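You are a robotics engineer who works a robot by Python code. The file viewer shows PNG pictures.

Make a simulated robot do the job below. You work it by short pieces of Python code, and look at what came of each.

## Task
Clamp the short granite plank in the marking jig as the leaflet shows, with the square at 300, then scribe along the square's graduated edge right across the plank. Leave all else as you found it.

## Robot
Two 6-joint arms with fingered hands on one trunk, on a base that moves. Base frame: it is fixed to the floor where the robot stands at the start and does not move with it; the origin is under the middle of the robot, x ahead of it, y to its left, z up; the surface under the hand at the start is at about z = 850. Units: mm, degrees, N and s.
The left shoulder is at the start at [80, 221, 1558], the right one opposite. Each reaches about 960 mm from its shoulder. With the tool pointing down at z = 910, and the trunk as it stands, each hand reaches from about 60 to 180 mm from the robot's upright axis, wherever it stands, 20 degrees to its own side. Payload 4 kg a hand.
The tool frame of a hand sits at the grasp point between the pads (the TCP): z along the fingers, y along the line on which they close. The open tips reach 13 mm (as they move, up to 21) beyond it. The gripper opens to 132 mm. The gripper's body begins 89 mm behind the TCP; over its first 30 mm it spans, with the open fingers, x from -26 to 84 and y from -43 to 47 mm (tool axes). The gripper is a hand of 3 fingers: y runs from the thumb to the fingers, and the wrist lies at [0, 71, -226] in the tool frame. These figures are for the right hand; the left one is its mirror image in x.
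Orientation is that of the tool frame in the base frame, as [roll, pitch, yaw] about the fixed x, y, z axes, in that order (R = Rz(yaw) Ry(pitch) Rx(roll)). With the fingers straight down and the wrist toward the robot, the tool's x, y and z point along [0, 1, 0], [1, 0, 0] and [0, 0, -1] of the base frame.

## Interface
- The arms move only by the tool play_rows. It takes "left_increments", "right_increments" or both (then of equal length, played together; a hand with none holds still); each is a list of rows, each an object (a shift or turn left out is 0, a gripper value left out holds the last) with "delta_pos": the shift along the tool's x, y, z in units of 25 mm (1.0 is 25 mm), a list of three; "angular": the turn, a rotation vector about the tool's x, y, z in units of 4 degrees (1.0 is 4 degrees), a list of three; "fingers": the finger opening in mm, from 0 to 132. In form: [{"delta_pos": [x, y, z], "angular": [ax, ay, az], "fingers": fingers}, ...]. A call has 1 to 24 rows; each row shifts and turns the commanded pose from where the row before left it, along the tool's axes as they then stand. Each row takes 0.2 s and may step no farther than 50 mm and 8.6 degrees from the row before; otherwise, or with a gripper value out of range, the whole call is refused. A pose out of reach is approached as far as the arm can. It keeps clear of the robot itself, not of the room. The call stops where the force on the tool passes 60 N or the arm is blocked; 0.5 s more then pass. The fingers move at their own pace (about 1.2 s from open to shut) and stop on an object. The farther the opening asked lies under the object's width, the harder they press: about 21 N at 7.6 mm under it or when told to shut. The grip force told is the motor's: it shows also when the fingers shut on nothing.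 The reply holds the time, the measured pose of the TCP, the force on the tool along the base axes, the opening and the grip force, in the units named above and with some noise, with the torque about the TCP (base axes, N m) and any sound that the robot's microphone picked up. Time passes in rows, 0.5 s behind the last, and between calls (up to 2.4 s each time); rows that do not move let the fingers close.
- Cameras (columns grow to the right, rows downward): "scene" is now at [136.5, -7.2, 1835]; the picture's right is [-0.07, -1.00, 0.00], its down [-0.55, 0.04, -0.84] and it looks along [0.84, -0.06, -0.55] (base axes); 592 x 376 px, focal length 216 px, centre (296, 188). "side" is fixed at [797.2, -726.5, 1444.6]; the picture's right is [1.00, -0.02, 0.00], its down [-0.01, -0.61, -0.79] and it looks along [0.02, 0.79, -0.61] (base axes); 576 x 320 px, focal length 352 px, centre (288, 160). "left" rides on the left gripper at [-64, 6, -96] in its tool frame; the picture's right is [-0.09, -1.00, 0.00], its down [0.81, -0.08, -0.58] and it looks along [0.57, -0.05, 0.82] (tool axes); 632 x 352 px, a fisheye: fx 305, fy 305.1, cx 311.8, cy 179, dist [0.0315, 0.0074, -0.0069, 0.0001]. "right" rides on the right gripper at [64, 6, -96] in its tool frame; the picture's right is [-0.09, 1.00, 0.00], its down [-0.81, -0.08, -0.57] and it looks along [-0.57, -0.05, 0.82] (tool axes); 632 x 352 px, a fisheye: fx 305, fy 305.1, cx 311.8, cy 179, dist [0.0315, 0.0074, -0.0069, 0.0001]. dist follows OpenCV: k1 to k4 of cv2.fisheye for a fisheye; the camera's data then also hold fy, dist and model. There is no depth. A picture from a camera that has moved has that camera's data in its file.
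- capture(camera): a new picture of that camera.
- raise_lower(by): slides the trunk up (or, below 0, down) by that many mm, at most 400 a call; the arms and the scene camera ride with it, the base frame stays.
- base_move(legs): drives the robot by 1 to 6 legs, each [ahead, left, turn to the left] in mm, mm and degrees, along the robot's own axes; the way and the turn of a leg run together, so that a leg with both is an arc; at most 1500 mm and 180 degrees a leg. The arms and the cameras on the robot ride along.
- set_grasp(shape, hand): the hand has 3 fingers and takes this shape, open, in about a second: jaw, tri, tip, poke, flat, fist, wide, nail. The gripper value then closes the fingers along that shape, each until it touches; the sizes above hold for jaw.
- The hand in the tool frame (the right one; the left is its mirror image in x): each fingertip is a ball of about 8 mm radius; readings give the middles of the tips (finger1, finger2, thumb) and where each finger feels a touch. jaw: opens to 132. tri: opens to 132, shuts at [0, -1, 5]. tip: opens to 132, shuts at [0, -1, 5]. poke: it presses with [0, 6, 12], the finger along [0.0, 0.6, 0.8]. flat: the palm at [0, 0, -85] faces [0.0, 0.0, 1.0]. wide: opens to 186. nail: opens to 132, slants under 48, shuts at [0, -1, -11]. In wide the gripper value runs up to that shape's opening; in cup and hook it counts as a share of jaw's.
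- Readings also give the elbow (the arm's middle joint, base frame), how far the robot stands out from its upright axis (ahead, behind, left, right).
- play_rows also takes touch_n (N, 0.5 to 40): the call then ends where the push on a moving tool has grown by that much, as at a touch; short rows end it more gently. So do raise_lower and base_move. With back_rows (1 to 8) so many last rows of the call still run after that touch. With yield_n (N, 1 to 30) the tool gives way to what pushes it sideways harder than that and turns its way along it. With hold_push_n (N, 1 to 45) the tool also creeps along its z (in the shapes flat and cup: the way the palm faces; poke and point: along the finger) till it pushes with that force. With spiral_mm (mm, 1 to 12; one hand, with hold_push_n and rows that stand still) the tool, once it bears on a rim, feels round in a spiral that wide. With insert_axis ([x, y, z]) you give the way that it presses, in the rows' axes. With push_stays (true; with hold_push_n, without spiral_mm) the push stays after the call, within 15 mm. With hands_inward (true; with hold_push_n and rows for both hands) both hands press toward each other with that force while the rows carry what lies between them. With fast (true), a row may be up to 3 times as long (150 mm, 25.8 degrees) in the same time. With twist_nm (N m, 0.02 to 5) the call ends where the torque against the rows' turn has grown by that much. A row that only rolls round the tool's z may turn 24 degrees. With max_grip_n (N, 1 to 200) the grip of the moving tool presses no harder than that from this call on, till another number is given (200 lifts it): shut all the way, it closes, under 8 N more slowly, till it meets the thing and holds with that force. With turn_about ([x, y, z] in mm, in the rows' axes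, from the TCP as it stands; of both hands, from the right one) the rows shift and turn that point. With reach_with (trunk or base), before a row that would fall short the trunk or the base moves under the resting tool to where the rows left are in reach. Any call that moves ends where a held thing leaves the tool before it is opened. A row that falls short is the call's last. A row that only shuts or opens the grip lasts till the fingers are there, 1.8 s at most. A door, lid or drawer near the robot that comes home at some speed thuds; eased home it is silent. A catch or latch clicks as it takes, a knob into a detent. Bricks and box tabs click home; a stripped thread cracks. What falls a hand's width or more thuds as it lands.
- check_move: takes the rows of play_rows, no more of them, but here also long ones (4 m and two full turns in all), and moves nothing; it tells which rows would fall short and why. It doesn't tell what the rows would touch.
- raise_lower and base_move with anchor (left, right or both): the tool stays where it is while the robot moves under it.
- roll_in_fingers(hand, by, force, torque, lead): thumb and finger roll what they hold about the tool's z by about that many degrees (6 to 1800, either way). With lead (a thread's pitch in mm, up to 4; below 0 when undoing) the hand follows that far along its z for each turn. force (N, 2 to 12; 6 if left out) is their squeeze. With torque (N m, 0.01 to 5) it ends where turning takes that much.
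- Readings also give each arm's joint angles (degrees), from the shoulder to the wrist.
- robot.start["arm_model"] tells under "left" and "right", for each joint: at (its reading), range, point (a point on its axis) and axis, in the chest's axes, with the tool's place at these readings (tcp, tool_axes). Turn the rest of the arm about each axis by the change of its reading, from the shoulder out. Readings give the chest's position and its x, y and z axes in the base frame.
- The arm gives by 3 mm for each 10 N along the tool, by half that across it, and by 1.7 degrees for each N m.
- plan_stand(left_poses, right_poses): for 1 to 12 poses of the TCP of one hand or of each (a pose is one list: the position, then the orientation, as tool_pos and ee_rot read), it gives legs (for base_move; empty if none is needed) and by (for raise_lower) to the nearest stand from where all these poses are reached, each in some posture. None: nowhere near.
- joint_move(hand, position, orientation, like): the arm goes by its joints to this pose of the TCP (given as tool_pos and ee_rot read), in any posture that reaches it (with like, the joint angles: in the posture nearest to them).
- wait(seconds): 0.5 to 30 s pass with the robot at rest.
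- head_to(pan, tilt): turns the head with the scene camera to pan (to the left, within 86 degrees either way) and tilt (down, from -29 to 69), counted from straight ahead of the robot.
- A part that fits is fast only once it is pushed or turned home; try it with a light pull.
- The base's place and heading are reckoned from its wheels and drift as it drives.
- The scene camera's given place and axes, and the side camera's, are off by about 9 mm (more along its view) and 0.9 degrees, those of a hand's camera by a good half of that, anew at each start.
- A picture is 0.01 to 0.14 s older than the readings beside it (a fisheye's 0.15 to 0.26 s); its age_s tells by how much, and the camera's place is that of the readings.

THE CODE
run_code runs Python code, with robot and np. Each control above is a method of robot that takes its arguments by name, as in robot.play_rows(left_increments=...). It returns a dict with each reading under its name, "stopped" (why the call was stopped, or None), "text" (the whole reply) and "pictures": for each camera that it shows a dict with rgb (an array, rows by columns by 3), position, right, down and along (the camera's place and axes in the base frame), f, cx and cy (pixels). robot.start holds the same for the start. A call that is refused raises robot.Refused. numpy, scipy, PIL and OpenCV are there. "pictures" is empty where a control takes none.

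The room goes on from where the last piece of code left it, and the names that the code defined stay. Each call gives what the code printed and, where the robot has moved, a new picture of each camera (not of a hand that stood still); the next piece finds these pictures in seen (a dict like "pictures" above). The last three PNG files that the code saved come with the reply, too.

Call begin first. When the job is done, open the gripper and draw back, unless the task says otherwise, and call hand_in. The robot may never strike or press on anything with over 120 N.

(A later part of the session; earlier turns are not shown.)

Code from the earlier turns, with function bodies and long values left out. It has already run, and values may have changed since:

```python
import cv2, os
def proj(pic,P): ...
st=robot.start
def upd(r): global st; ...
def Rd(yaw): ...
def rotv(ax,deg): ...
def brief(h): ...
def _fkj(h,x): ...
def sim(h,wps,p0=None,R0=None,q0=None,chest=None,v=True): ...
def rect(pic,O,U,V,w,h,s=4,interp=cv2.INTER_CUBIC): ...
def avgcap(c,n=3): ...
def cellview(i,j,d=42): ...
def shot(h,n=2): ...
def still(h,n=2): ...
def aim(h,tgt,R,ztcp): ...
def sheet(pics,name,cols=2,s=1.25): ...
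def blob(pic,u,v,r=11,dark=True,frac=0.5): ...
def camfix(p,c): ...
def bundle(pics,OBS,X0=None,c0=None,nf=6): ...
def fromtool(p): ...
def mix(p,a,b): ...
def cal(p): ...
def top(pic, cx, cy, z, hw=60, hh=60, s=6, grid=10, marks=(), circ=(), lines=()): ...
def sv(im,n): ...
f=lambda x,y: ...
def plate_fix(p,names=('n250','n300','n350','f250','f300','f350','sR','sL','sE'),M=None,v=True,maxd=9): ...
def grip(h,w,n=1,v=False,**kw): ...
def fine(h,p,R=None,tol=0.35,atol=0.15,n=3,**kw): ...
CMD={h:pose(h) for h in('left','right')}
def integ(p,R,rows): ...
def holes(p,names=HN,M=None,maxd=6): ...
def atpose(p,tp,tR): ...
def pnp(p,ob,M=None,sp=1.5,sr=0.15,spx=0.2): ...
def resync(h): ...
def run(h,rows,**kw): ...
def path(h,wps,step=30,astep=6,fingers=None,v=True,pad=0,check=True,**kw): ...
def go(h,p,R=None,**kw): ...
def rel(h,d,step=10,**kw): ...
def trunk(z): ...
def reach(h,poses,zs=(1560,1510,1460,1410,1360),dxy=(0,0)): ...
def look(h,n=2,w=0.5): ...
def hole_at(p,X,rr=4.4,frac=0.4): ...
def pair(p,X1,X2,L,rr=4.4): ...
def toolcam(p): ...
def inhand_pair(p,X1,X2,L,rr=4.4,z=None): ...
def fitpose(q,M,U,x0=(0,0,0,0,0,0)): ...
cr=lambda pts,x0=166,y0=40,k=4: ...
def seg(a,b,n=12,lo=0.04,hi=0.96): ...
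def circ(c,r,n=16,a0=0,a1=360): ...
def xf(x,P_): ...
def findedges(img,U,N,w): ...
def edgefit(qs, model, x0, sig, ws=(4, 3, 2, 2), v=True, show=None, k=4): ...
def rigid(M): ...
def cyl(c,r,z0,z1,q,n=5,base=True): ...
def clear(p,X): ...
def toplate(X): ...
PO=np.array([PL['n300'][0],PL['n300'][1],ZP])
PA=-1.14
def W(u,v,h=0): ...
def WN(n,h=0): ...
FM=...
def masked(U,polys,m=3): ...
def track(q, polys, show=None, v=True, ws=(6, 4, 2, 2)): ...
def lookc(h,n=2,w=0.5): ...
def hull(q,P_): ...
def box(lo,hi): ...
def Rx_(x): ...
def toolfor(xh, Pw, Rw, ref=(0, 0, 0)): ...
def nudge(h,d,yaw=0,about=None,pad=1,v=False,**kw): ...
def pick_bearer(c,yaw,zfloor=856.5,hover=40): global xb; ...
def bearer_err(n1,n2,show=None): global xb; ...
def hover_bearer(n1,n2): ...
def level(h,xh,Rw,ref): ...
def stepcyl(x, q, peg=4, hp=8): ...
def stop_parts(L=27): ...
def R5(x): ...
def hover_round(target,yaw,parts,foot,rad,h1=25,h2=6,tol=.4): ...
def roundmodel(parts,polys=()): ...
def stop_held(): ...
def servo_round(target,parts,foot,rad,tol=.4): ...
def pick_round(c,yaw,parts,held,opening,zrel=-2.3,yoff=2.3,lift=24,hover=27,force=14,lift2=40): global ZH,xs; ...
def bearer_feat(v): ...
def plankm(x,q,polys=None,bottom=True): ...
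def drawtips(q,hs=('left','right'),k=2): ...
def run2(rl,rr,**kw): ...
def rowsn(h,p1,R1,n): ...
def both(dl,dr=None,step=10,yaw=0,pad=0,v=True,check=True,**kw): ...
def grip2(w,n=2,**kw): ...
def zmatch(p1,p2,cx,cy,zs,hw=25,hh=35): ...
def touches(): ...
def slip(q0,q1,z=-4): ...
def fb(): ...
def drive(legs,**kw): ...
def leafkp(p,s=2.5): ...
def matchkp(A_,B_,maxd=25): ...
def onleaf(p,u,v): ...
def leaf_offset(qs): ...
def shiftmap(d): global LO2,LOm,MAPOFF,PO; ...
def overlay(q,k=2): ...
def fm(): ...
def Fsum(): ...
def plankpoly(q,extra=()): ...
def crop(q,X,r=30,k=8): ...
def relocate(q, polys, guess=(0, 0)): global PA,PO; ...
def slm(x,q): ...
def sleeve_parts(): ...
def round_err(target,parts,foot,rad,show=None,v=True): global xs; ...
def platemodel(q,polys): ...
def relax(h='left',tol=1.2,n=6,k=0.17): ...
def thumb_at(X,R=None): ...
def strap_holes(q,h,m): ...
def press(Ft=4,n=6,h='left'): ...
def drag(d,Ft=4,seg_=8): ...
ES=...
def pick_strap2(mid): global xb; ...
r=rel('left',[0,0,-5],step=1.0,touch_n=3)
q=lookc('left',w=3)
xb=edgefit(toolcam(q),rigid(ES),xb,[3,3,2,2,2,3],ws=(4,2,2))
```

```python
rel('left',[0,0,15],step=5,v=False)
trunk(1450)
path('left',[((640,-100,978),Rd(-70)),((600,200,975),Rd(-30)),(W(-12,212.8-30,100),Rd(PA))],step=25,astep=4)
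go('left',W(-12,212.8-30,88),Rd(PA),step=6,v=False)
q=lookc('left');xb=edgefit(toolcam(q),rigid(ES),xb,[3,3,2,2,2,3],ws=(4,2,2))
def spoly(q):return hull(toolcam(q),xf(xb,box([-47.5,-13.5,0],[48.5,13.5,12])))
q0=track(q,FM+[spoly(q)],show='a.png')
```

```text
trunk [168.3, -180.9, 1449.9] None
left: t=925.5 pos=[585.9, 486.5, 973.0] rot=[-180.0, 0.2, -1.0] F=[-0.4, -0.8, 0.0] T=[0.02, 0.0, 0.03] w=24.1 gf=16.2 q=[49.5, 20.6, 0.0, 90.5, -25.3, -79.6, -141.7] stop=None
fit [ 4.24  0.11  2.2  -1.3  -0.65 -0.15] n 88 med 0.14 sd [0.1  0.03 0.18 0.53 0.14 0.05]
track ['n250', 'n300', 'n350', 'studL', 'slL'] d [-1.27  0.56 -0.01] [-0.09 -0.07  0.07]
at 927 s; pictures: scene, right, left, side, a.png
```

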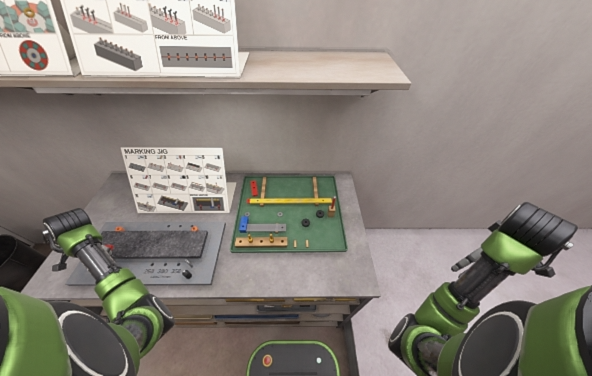

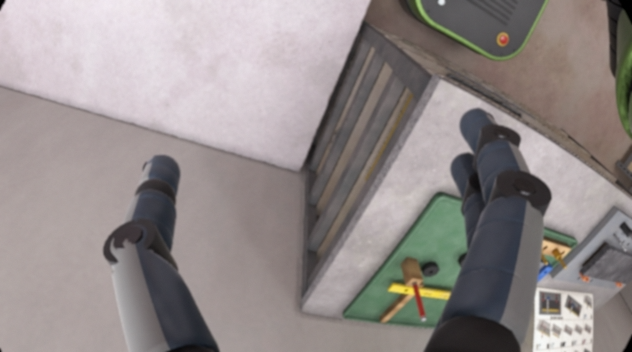

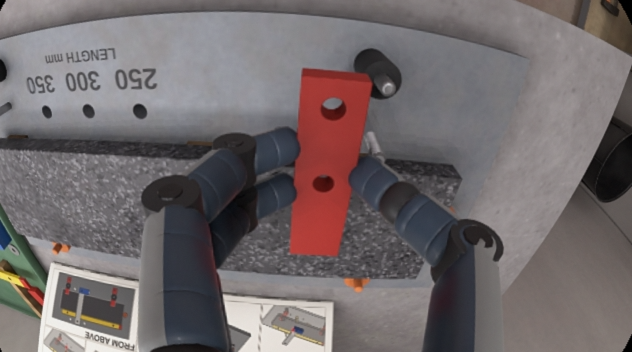

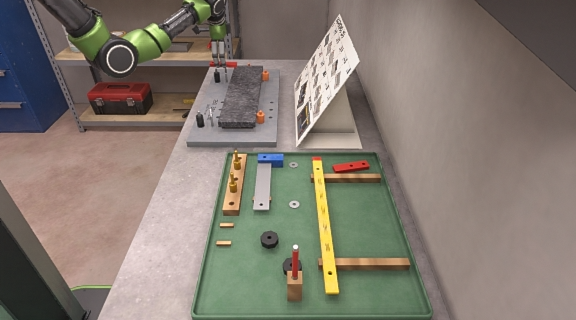

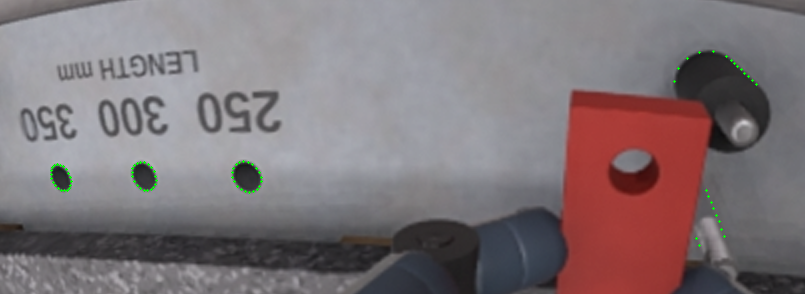

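```python
go('left',W(-32,212.8-35,83),Rd(PA),step=8,v=False)
q=lookc('left');xb=edgefit(toolcam(q),rigid(ES),xb,[3,3,2,2,2,3],ws=(4,2,2))
q0=track(q,FM+[spoly(q)])
def ov(q,M,X,r=60,k=8):
    u,v=proj(q,X);im=crop(q,X,r,k).copy()
    for a,b in proj(q,M[:,:3]):cv2.circle(im,(int(round((a-u+r)*k)),int(round((b-v+r)*k))),1,(0,255,0),-1)
    return im
M=np.vstack([circ(WN('postL',51),4,24),circ(WN('studL',62.5),4,24),cyl(WN('postL'),4,PO[2]+36,PO[2]+50,q0,6,False),cyl(WN('studL'),4,PO[2],PO[2]+60,q0,20)])
sv(ov(q0,M,WN('studL',45)+[-12,0,0],70,7),'a.png')
```

```text
fit [ 4.32  0.12  2.36 -0.75 -0.61 -0.16] n 88 med 0.12 sd [0.1  0.03 0.17 0.53 0.14 0.05]
track ['n250', 'n300', 'n350', 'slL'] d [-0.91  1.33  0.45] [ 0.01 -0.04  0.03]
at 929 s; pictures: scene, left, side, a.png
```

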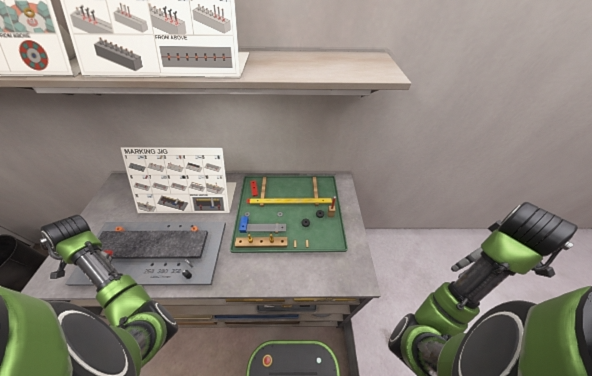

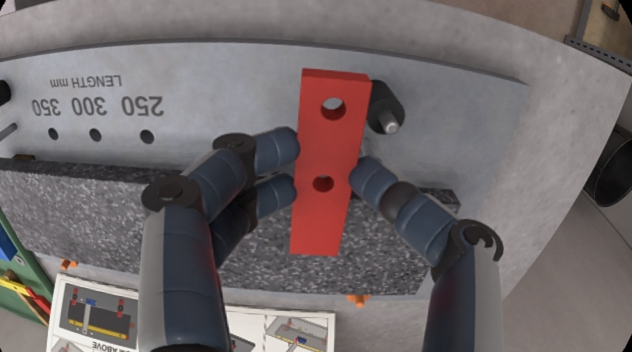

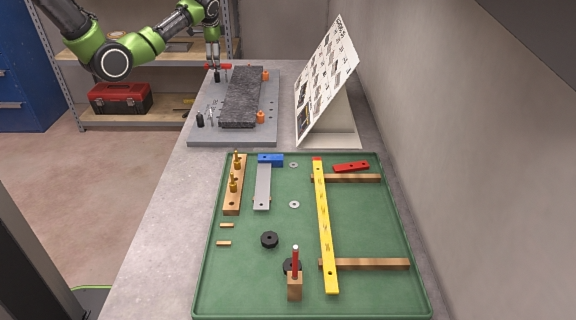

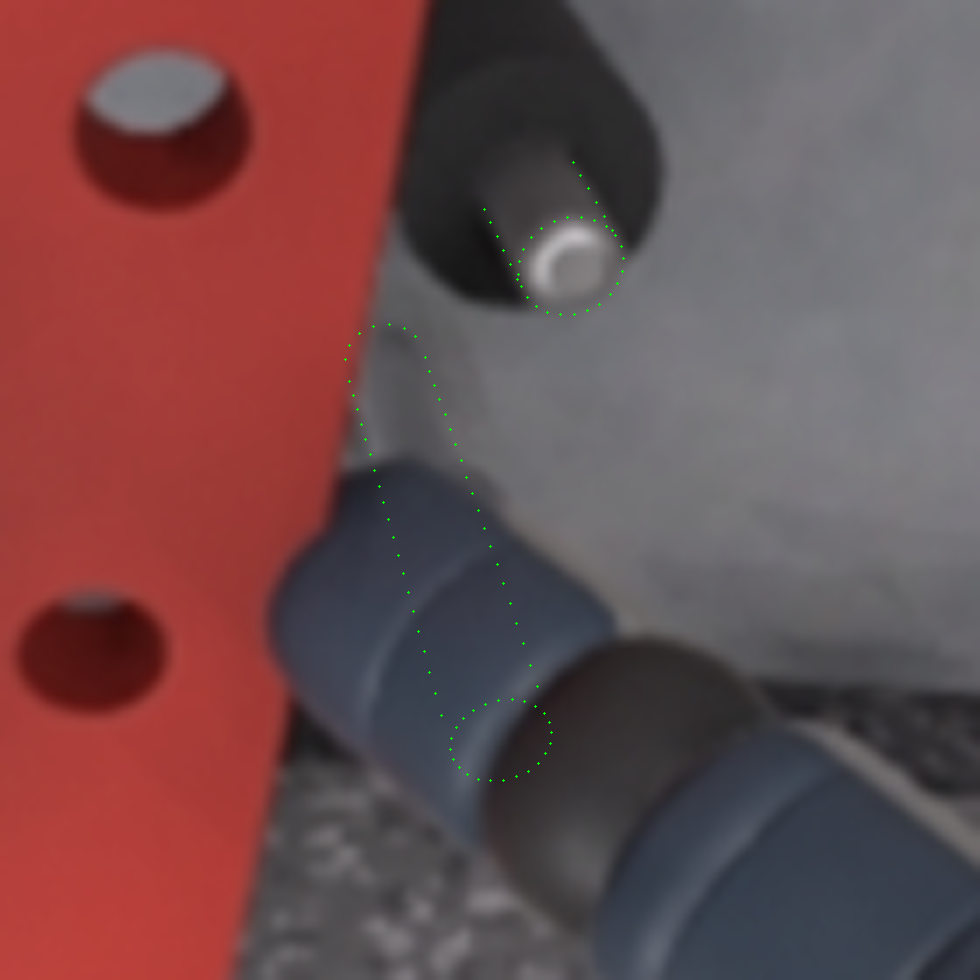

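```python
def strap_err(S,show=None):
    global xb
    q=lookc('left');xb=edgefit(toolcam(q),rigid(ES),xb,[3,3,1,1,1,3],ws=(4,2,2),v=False)
    q2=track(q,FM+[spoly(q)],show=show)
    H=q2['tp']+xf(xb,np.array([[-35,0,12],[0,0,12.]]))@q2['tR'].T
    e=H-np.array([WN('post'+S),WN('stud'+S)]);print('xb',xb,'err',e[0],e[1]);return e,q2
def hover_strap(S,h=66):
    p,R=toolfor(xb*[1,1,1,.5,1,1],WN('stud'+S,h),Rd(PA),(0,0,12))
    go('left',p+[0,0,5],R,step=8,v=False);go('left',p,R,step=3,v=False)
    for i in range(5):
        e,q2=strap_err(S,'a.png');m=e[1];dy=np.degrees((e[1,1]-e[0,1])/35)
        if np.abs(e[:,:2]).max()<0.45:break
        nudge('left',[-m[0]*.75,-m[1]*.75,0],-dy*.8)
hover_strap('L')
```

```text
track ['n250', 'n300', 'n350', 'slL'] d [-0.94  0.05  0.11] [-0.04 -0.06  0.15]
xb [ 4.28  0.12  2.35 -0.57 -0.61 -0.14] err [ 0.14  0.47 67.2 ] [ 0.04  0.51 67.27]
track ['n250', 'n300', 'n350', 'slL'] d [-0.48  0.51  0.45] [-0.04 -0.06  0.19]
xb [ 4.27  0.12  2.34 -0.53 -0.65 -0.15] err [ 0.12 -0.02 66.98] [ 0.02  0.04 67.02]
at 933 s; pictures: scene, left, side, a.png
```

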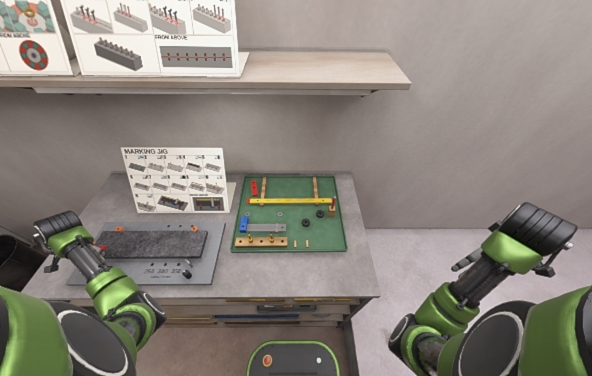

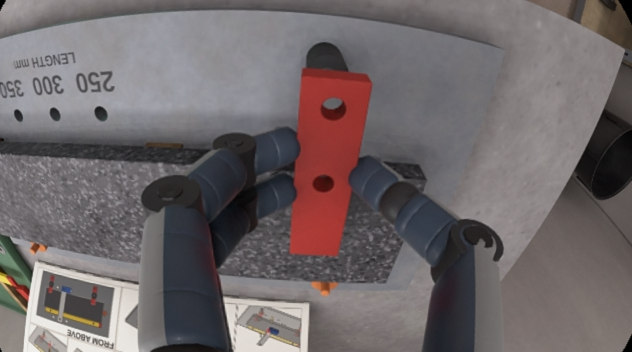

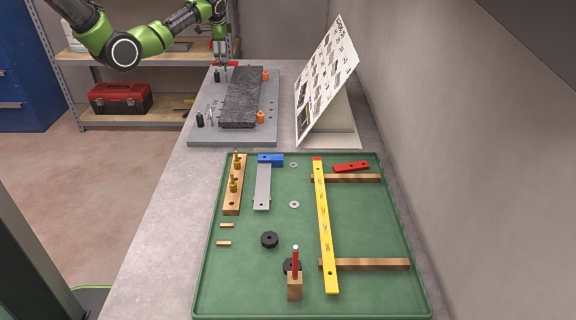

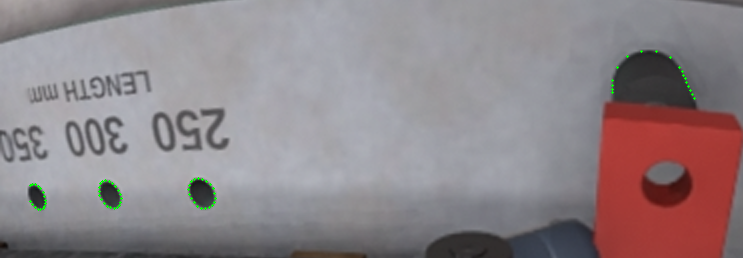

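```python
r=rel('left',[0,0,-12],step=1.0,touch_n=2.5)
e,q2=strap_err('L');print(st['left_mean force']);sv(crop(q2,WN('studL',60),90,5),'a.png')
```

```text
left: t=935.5 pos=[586.5, 517.2, 941.4] rot=[-179.5, -0.7, -1.0] F=[1.8, -1.2, 0.1] T=[0.01, -0.02, -0.04] w=24.1 gf=16.2 q=[52.0, 22.7, 0.0, 81.8, -24.4, -72.0, -140.7] stop=None
track ['n250', 'n300', 'slL'] d [-1.7   0.95  0.36] [-0.06 -0.04  0.17]
xb [ 4.4   0.26  2.15 -0.47  0.15 -0.12] err [-1.1   0.35 54.88] [-1.21  0.38 55.42]
[1.7, -0.39, -0.1]
at 936 s; pictures: scene, left, side, a.png
```

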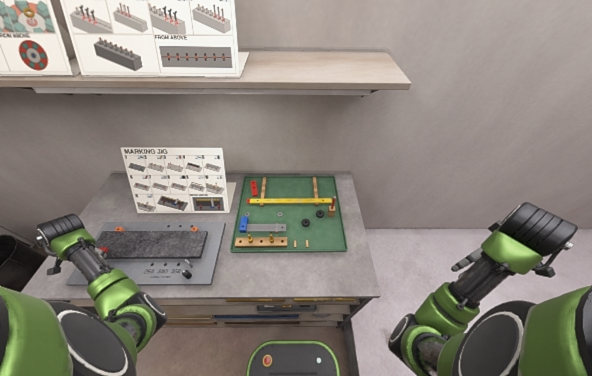

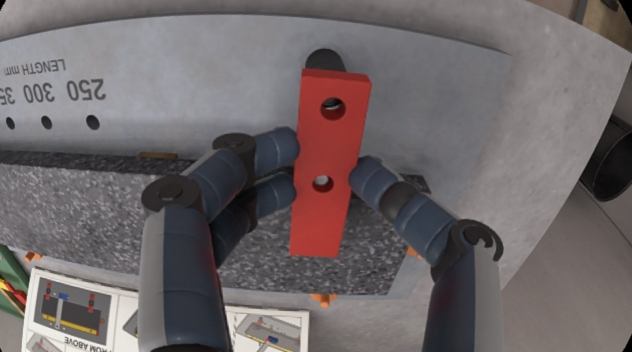

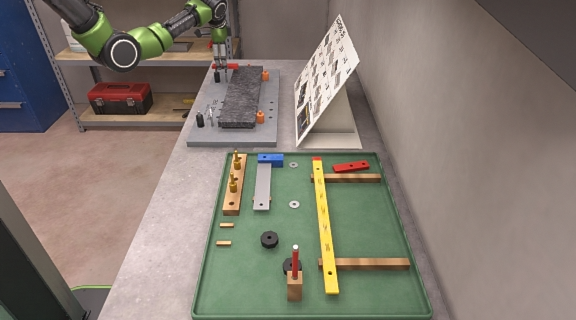

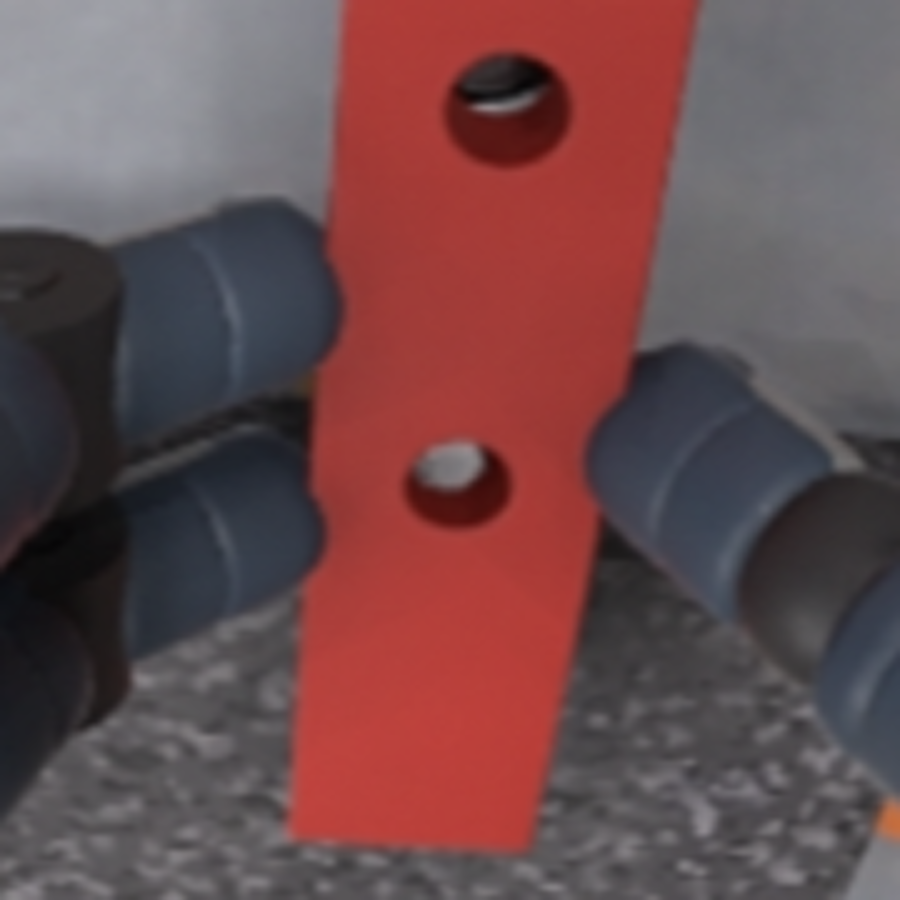

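```python
nudge('left',[.7,-.2,0])
r=rel('left',[0,0,-10],step=1.0,touch_n=3)
relax()
if not r['stopped']: r=rel('left',[0,0,-13],step=1.0,touch_n=3)
e,q2=strap_err('L');print(st['left_mean force']);sv(crop(q2,WN('studL',48),90,5),'a.png')
```

```text
left: t=939.1 pos=[588.0, 515.7, 930.0] rot=[-179.6, -0.7, -1.1] F=[-1.5, 0.5, -0.8] T=[-0.02, 0.0, 0.02] w=24.1 gf=15.7 q=[51.8, 22.6, 0.0, 80.1, -24.8, -70.5, -139.7] stop=None
relax [-0.15, -0.53, -0.7] [587.7, 516.2, 929.8]
left: t=942.6 pos=[587.1, 516.9, 921.6] rot=[-179.6, -0.7, -1.1] F=[0.4, -0.7, 0.1] T=[-0.03, 0.03, -0.03] w=24.2 gf=15.8 q=[51.9, 22.5, 0.0, 78.9, -24.9, -69.2, -139.2] stop=stopped in row 12 (left hand): the force on the tool changed by as much as was asked; the commanded pose now lies on the row's line, as far along as the tool got
track ['n250', 'n300', 'slL'] d [-1.34  1.39  0.06] [-0.12 -0.05  0.19]
xb [ 4.34  0.61  2.5   0.44 -0.1  -0.2 ] err [-0.26  0.13 35.53] [-0.36  0.19 35.91]
[-0.35, 0.14, 0.28]
at 943 s; pictures: scene, left, side, a.png
```

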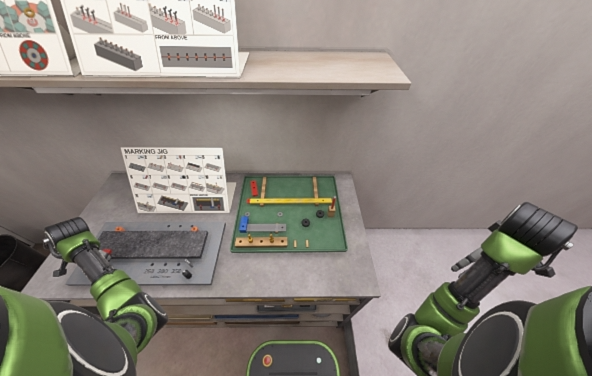

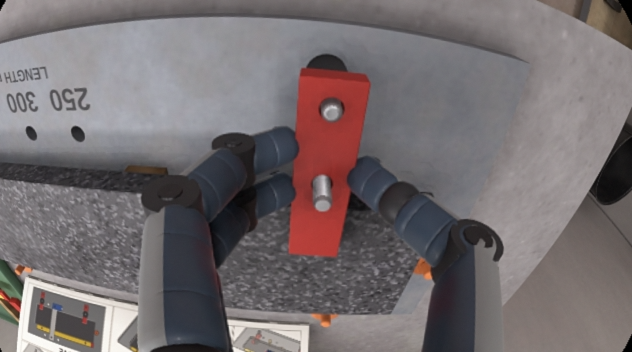

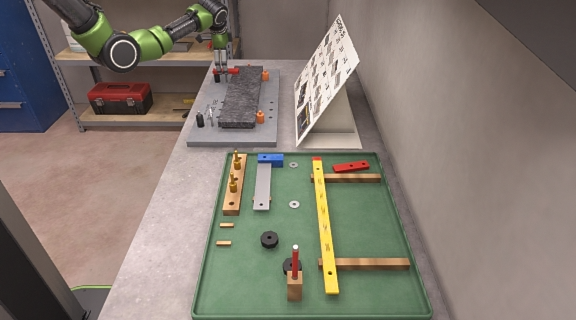

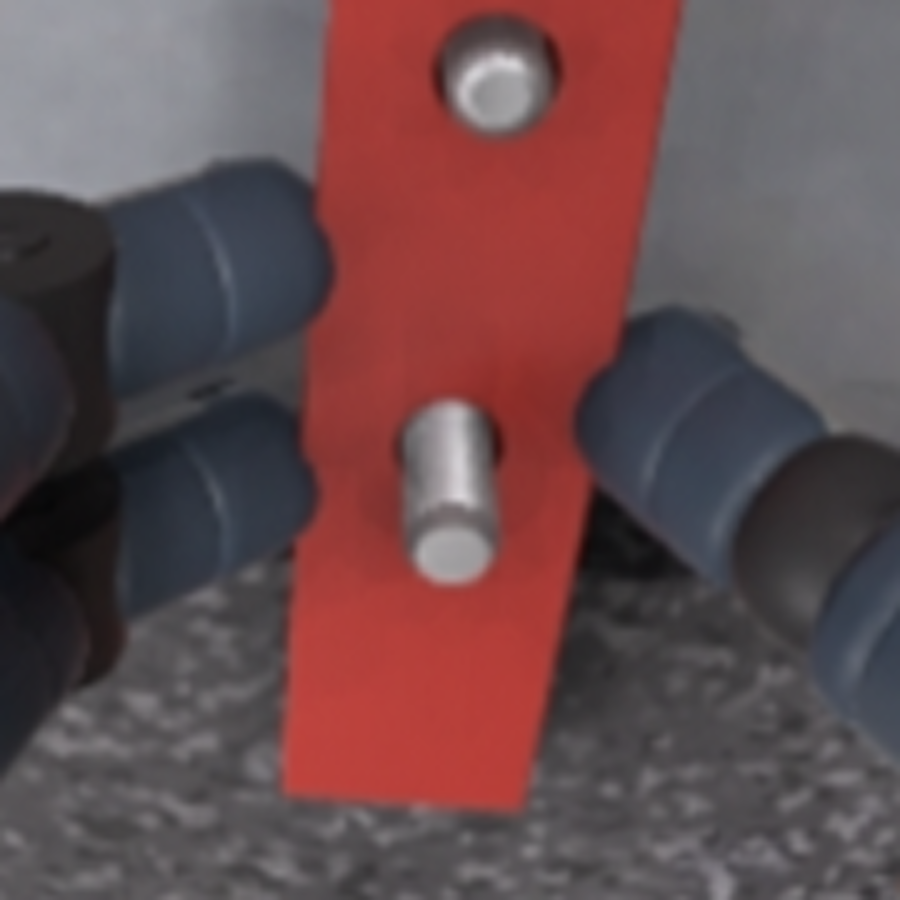

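```python
grip('left',44,3)
rel('left',[0,0,20],step=4,v=False);rel('left',[0,0,35],v=False)
q=lookc('left');sv(crop(q,WN('studL',48),90,4),'a.png')
path('left',[((610,250,985),Rd(-30)),((700,30,1000),Rd(-65)),((800,-20,1030),Rd(-78.5))],step=35,astep=6)
trunk(1350)
grip('left',106,2)
go('left',(900,-15,930),Rd(-78.5),step=20)
q=lookc('left');sv(top(q,960,30,868.5,hw=110,hh=100,s=4),'b.png')
```

```text
left: t=952.7 pos=[797.6, -20.2, 1030.8] rot=[-179.9, -0.1, -78.3] F=[0.5, 0.6, -0.4] T=[0.02, -0.03, 0.02] w=44.6 gf=0.1 q=[-7.8, 21.0, 0.0, 100.2, -13.2, -83.0, -162.1] stop=None
trunk [168.5, -178.0, 1350.9] None
left: t=957.3 pos=[900.7, -16.2, 930.0] rot=[180.0, 0.0, -78.3] F=[-0.1, -0.7, -0.2] T=[-0.01, 0.06, 0.01] w=104.7 gf=0.1 q=[-5.7, 35.7, 0.0, 75.7, -12.4, -73.2, -161.8] stop=None
at 958 s; pictures: scene, right, left, side, a.png, b.png
```

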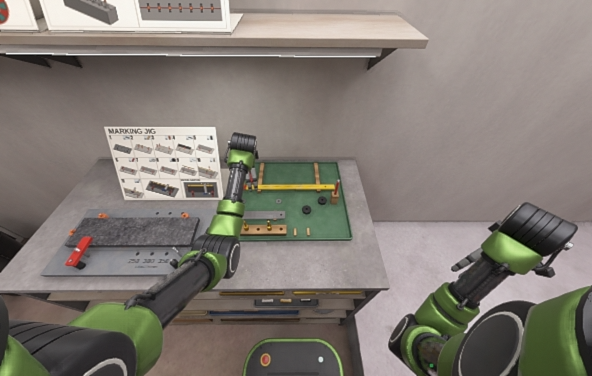

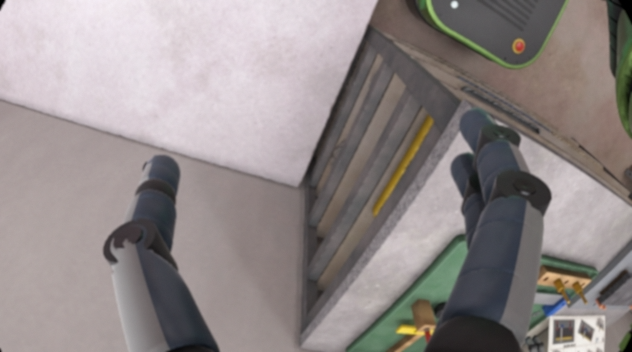

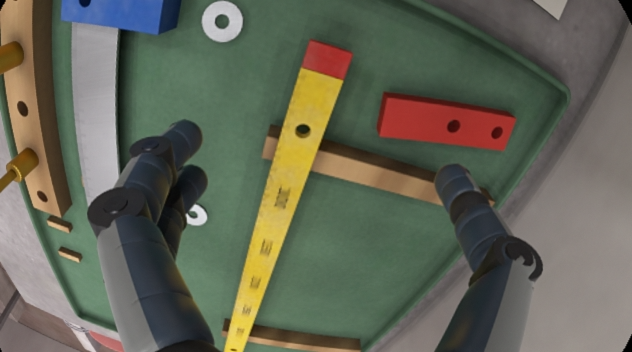

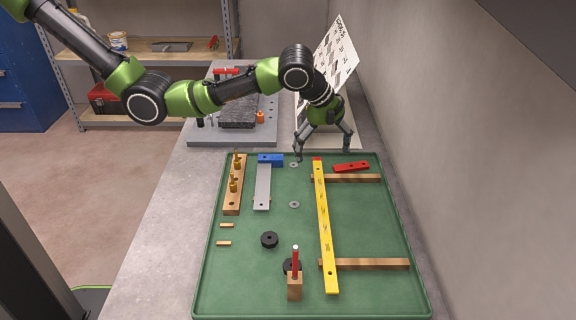

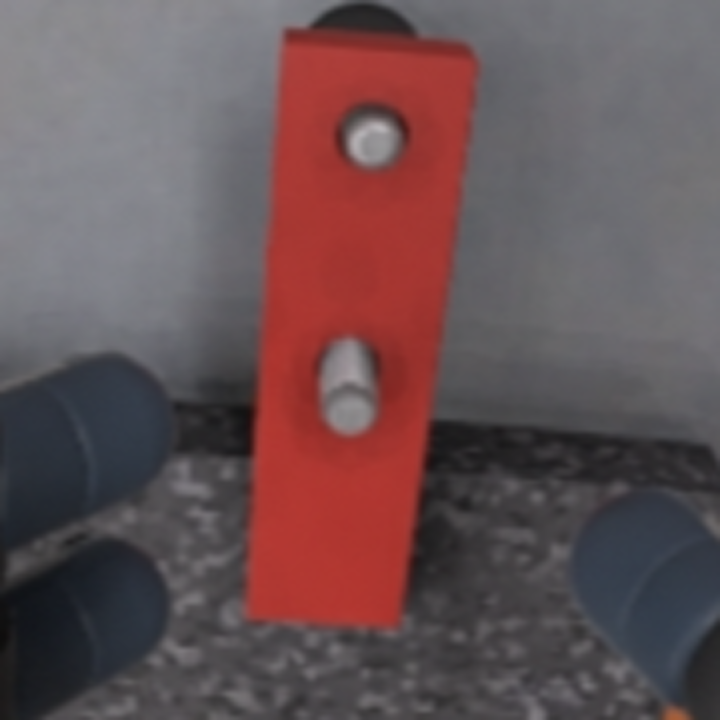

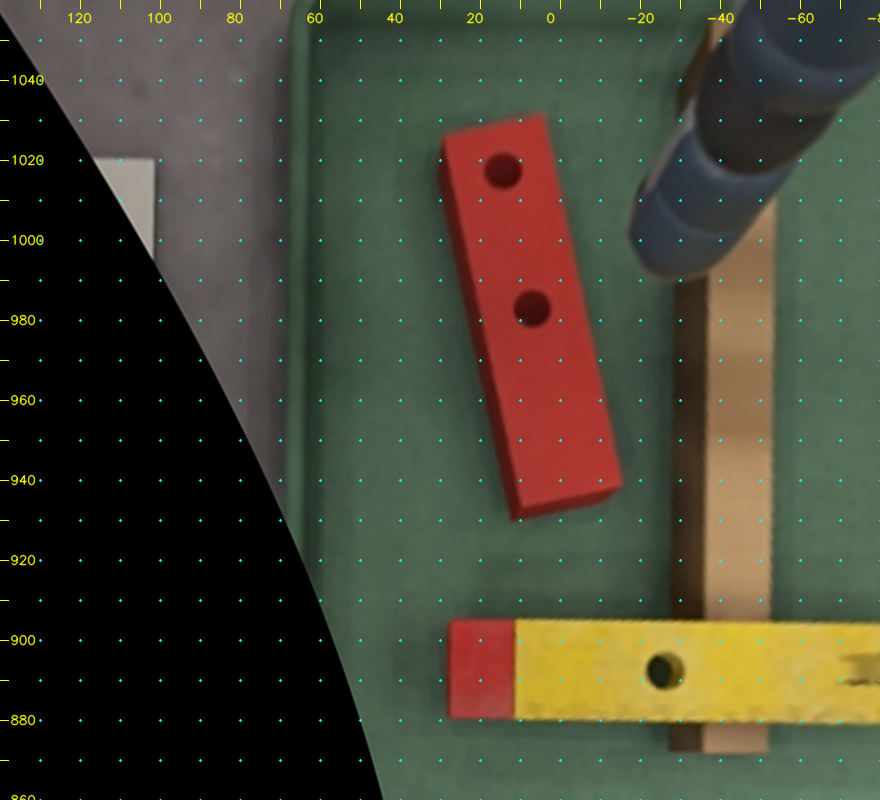

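```python
sim('left',[((982,6.5,900),Rd(-78)),((982,6.5,869),None)])
r=go('left',(982,-8,900),Rd(-78),step=15,v=False)
r=go('left',(982,6.5,893),Rd(-78),step=4,touch_n=2.5)
q=lookc('left');t=q['tR'].T@(np.r_[983,7,868.5]-q['tp'])
x=edgefit(toolcam(q),rigid(ES),[*t,0,0,90],[3,3,2,.5,.5,3],ws=(8,5,3,2),show='a.png')
```

```text
[982.    6.5 900. ] err 0.1 [  -3.07   52.21    0.     40.07  -12.84  -54.19 -159.75]
[982.    6.5 869. ] err 0.1 [  -3.07   53.63    0.     32.12  -14.07  -47.83 -157.8 ]
left: t=961.6 pos=[982.6, 5.4, 892.9] rot=[-180.0, 0.0, -77.7] F=[-0.5, -0.2, -0.6] T=[-0.01, 0.0, 0.01] w=104.7 gf=0.0 q=[-3.1, 51.8, 0.0, 39.8, -13.2, -53.4, -159.1] stop=None
fit [-1.75 -0.55 24.29  0.11 -0.15 90.01] n 88 med 0.06 sd [0.06 0.05 0.11 0.23 0.21 0.11]
at 962 s; pictures: scene, left, side, a.png
```

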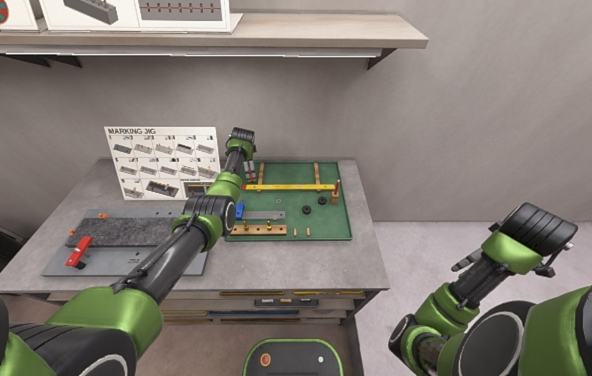

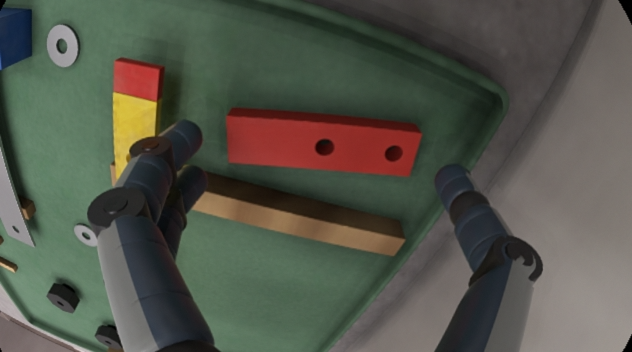

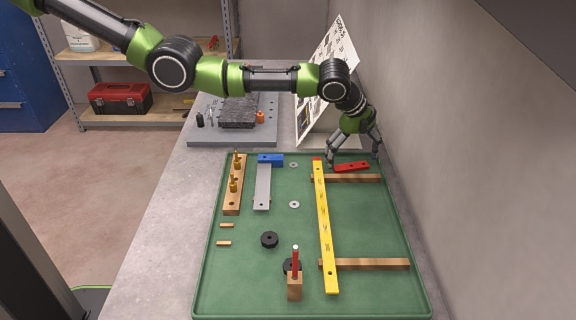

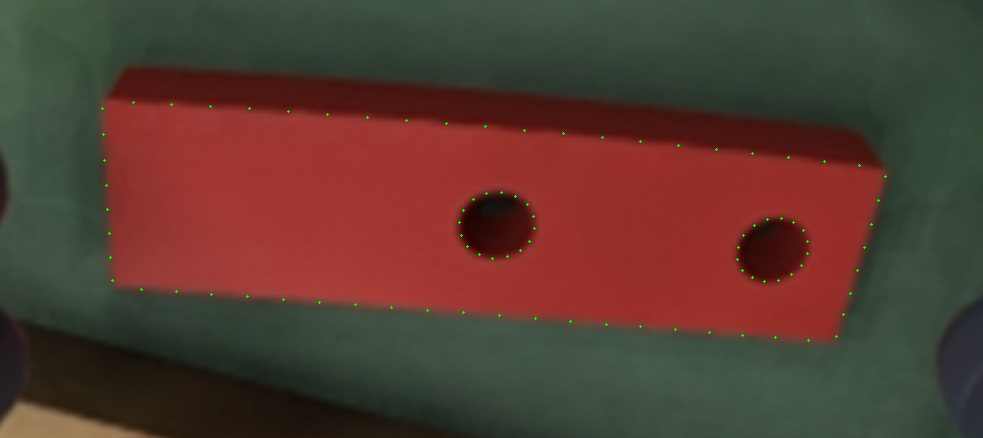

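```python
grip('left',101,2)
nudge('left',CMD['left'][1]@np.array([x[0]+.3,x[1]+.5,0]))
r=rel('left',[0,0,-14],step=2,touch_n=2.5,pad=1);assert not r['stopped']
q=lookc('left');x=edgefit(toolcam(q),rigid(ES),[0,0,10,0,0,90],[3,3,2,.5,.5,3],ws=(6,4,2,2))
nudge('left',CMD['left'][1]@np.array([x[0]-.2,x[1]+.5,0])*.8)
r=rel('left',[0,0,-13],step=1.2,touch_n=3)
q=lookc('left');x=edgefit(toolcam(q),rigid(ES),[0,0,2,0,0,90],[3,3,2,.5,.5,3],ws=(6,4,2,2),show='a.png');print(st['left_touch'],st['left_mean force'])
```

```text
left: t=965.4 pos=[982.0, 7.5, 878.4] rot=[-179.9, 0.0, -77.9] F=[0.3, -0.2, -0.2] T=[0.02, 0.0, -0.02] w=100.5 gf=0.1 q=[-3.0, 52.2, 0.0, 36.8, -13.5, -50.8, -158.6] stop=None
fit [ 0.49 -0.31 10.2   0.28  0.02 90.03] n 88 med 0.08 sd [0.06 0.05 0.09 0.21 0.19 0.12]
left: t=969.1 pos=[982.6, 6.7, 870.3] rot=[179.9, 0.0, -77.6] F=[0.7, -0.8, 2.4] T=[0.01, 0.08, -0.01] w=102.8 gf=0.1 q=[-2.9, 53.0, 0.0, 33.8, -13.9, -48.9, -158.0] stop=stopped in row 11 (left hand): the force on the tool changed by as much as was asked; the commanded pose now lies on the row's line, as far along as the tool got
fit [ 0.59 -0.26  1.97  0.37 -0.12 90.09] n 88 med 0.06 sd [0.06 0.04 0.08 0.19 0.17 0.11]
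[[-12.4, 61.9, 14.6], None, None] [0.61, -0.49, 2.59]
at 970 s; pictures: scene, left, side, a.png
```

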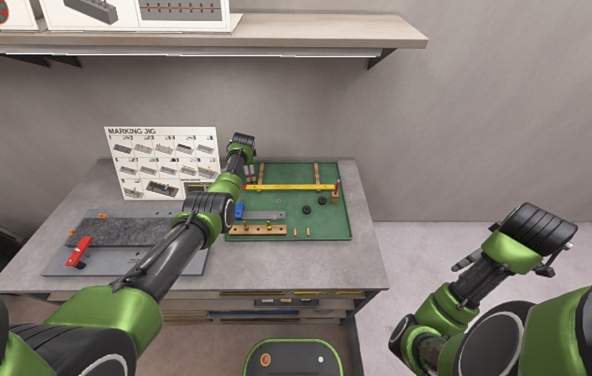

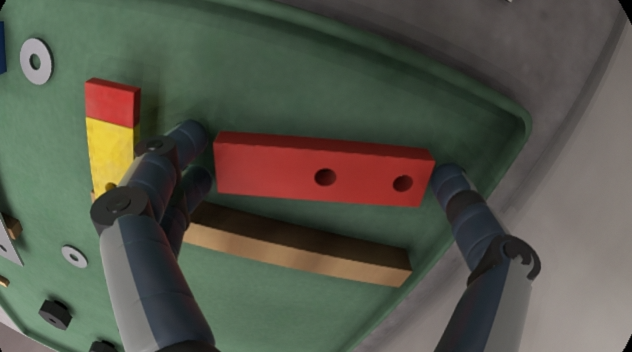

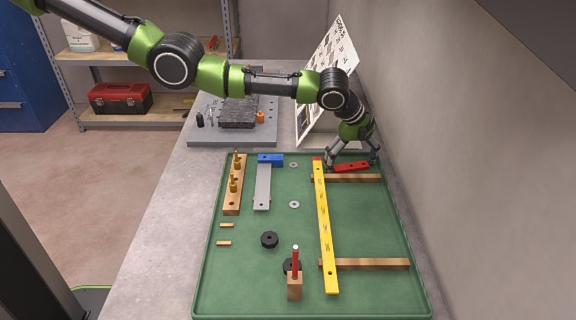

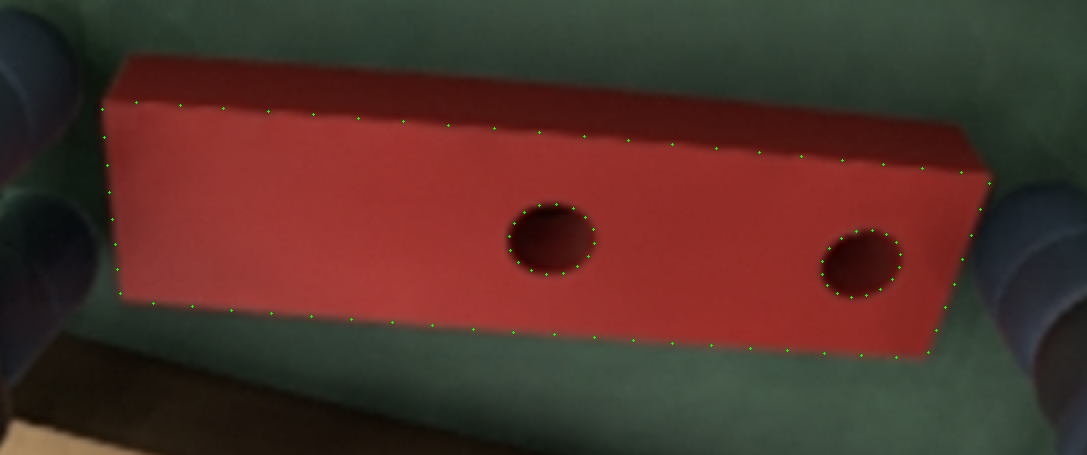

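```python
p,R=CMD['left'];path('left',[(p+[0,0,-.4],R@rotv([1,0,0],-.7))],v=False,pad=1)
grip('left',85,4,v=True,max_grip_n=12);print(st['left_touch'])
rel('left',[0,0,8],step=2,v=False)
q=lookc('left',w=1)
xe=edgefit(toolcam(q),rigid(ES),x,[3,3,3,3,3,3],ws=(6,4,2,2));print(brief('left'),st['left_touch'])
assert xe[2]<3
rel('left',[0,-6,30],step=5,v=False)
path('left',[((965,-50,918),Rd(-78)),((840,-185,920),Rd(-70))],step=18,astep=4)
trunk(1365)
wps=[((790,-220,920),Rd(-50)),((718,-320,905),Rd(-22))]
path('left',wps,step=18,astep=4)
q=lookc('left')
x=edgefit(toolcam(q),rigid(ES),xe,[3,3,3,3,3,3],ws=(6,4,2,2))
```

```text
left: t=971.9 pos=[983.0, 7.0, 870.1] rot=[179.3, 0.2, -77.6] F=[-0.3, 0.7, 0.3] T=[0.02, 0.0, 0.01] w=89.4 gf=12.3 q=[-2.9, 54.2, 0.0, 31.7, -14.0, -48.5, -157.8] stop=None [[-11.3, 52.5, 5.3], [11.8, 52.1, 4.8], [0.0, -54.8, 3.8]]
[[-10.7, 47.3, 5.6], [11.5, 46.9, 5.1], [-0.4, -48.7, 5.2]]
fit [ 1.07 -0.77  1.94  1.53 -0.41 90.14] n 88 med 0.16 sd [0.1  0.05 0.14 0.25 0.21 0.14]
left: t=974.1 pos=[982.6, 7.6, 876.7] rot=[179.2, 0.1, -77.7] F=[0.0, 0.5, -1.2] T=[-0.01, 0.0, -0.01] w=89.4 gf=12.5 q=[-2.9, 53.6, 0.0, 34.1, -13.7, -50.3, -158.4] stop=None [[-10.3, 47.2, 4.9], [12.3, 47.5, 4.9], [0.1, -47.5, 4.5]]
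left: t=979.5 pos=[839.1, -186.3, 917.5] rot=[-179.7, 0.1, -70.1] F=[0.0, 0.4, -1.0] T=[0.0, -0.01, -0.02] w=89.3 gf=11.8 q=[-24.5, 34.2, 0.0, 76.2, -27.8, -80.9, -137.3] stop=None
trunk [168.7, -179.1, 1364.6] None
left: t=983.8 pos=[717.7, -320.8, 907.5] rot=[-179.9, 0.0, -21.7] F=[-0.9, -0.4, -0.7] T=[-0.02, 0.0, -0.01] w=89.3 gf=11.9 q=[-42.9, 39.9, 0.0, 61.8, -40.4, -113.2, -80.2] stop=None
fit [ 1.05 -0.81  1.95  1.02 -0.7  90.29] n 88 med 0.17 sd [0.09 0.06 0.13 0.25 0.22 0.16]
at 984 s; pictures: scene, right, left, side
```

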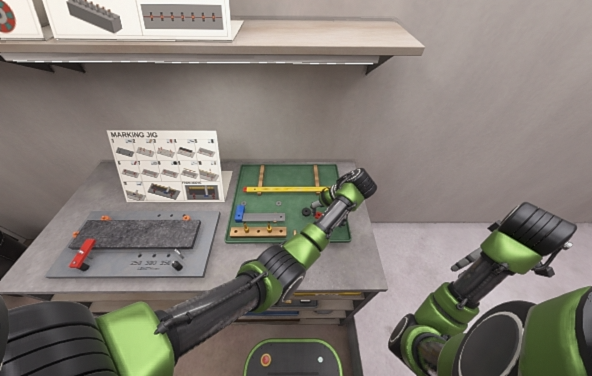

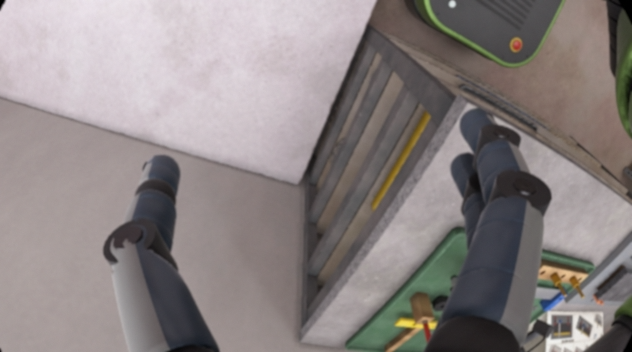

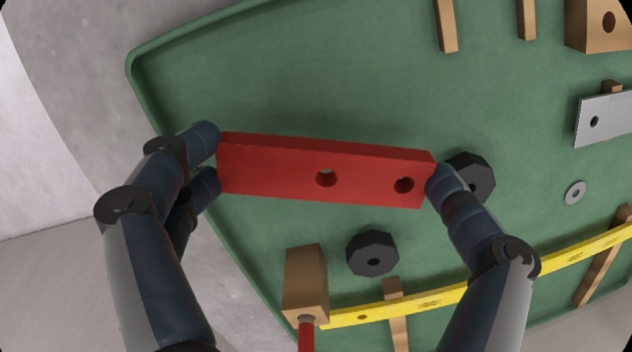

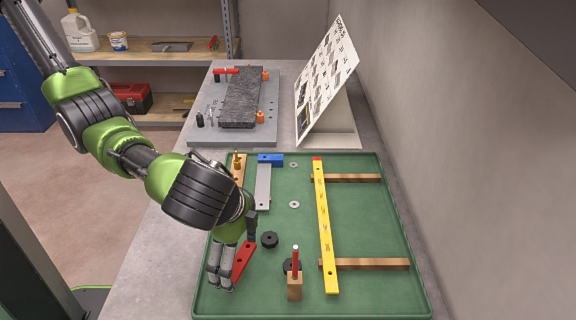

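```python
go('left',(718,-318,880),Rd(-22),step=5,v=False)
r=rel('left',[0,0,-14],step=1.2,touch_n=3)
assert r['stopped']
grip('left',106,4)
rel('left',[0,0,35],step=5,v=False)
grip('left',46,2)
path('left',[((718,-318,905),Rd(-67)),((721,-314,905),Rd(-112))],astep=6,v=False)
def pick_strap2(mid):
    global xb
    q=lookc('left');t=q['tR'].T@(np.r_[mid[:2],868.5]-q['tp'])
    x=edgefit(toolcam(q),rigid(ES),[*t,0,0,0],[3,3,2,.5,.5,3],ws=(8,5,3,2))
    nudge('left',CMD['left'][1]@np.array([x[0]-4,x[1]-0.5,0]),-x[5])
    rel('left',[0,0,-(x[2]-10)],step=4,v=False,pad=1)
    p,R=CMD['left'];path('left',[(p,R@rotv([1,0,0],-1.5))],v=False)
    q=lookc('left');x=edgefit(toolcam(q),rigid(ES),[4,1,10,1.5,0,0],[3,3,2,.5,.5,3],ws=(6,4,2,2))
    nudge('left',CMD['left'][1]@np.array([x[0]-4,x[1]-0.5,0])*.8,-x[5]*.8)
    r=rel('left',[0,0,-13],step=1.3,touch_n=3);assert r['stopped']
    press(2,3)
    grip('left',0,3,v=True,max_grip_n=16);print(st['left_touch'])
    rel('left',[0,0,8],step=2,v=False)
    q=lookc('left',w=1.5);xb=edgefit(toolcam(q),rigid(ES),[4,1,2,0,0,0],[3,3,2,2,2,3],ws=(6,4,2,2),show='a.png');print(brief('left'))
pick_strap2((719,-318))
```

```text
left: t=989.0 pos=[718.5, -319.8, 870.0] rot=[180.0, 0.0, -21.8] F=[-0.9, 0.7, 0.9] T=[-0.04, 0.01, 0.0] w=89.2 gf=11.3 q=[-42.7, 39.1, 0.0, 57.0, -38.9, -108.7, -76.6] stop=stopped in row 11 (left hand): the force on the tool changed by as much as was asked; the commanded pose now lies on the row's line, as far along as the tool got
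fit [ 2.77  0.92 38.33 -0.05  0.25  0.29] n 88 med 0.08 sd [0.09 0.03 0.22 0.4  0.18 0.06]
fit [ 4.06 -0.18 11.09  1.25  0.52 -0.18] n 88 med 0.10 sd [0.09 0.03 0.16 0.39 0.14 0.05]
left: t=1005.1 pos=[723.1, -314.1, 872.3] rot=[178.6, 0.1, -112.2] F=[-0.6, -0.3, -0.1] T=[-0.01, -0.02, -0.01] w=46.6 gf=0.2 q=[-37.6, 23.8, 0.0, 82.9, -11.1, -69.4, -163.1] stop=stopped in row 8 (left hand): the force on the tool changed by as much as was asked; the commanded pose now lies on the row's line, as far along as the tool got
press [-0.7, 0.93, 4.64] [723.2, -312.5, 871.6]
left: t=1011.5 pos=[722.8, -312.2, 872.0] rot=[178.7, 0.1, -112.3] F=[-0.5, 0.2, 0.9] T=[0.0, 0.01, 0.0] w=22.5 gf=16.2 q=[-37.6, 23.7, 0.0, 83.1, -11.1, -69.6, -163.1] stop=None [[-11.7, 18.6, 4.7], [11.9, 19.7, 5.3], [0.2, -18.3, 2.4]]
[[-12.4, 13.2, 5.0], [11.0, 13.0, 4.4], [0.7, -13.0, 4.2]]
fit [ 4.55  0.68  3.12  2.47  0.23 -0.13] n 88 med 0.13 sd [0.09 0.03 0.16 0.48 0.13 0.05]
left: t=1014.1 pos=[722.3, -313.0, 880.3] rot=[178.7, 0.1, -112.3] F=[-0.2, -0.4, -0.9] T=[0.01, 0.05, 0.02] w=22.5 gf=15.8 q=[-37.6, 24.1, 0.0, 83.9, -11.0, -70.7, -163.3] stop=None
at 1014 s; pictures: scene, left, side, a.png
```

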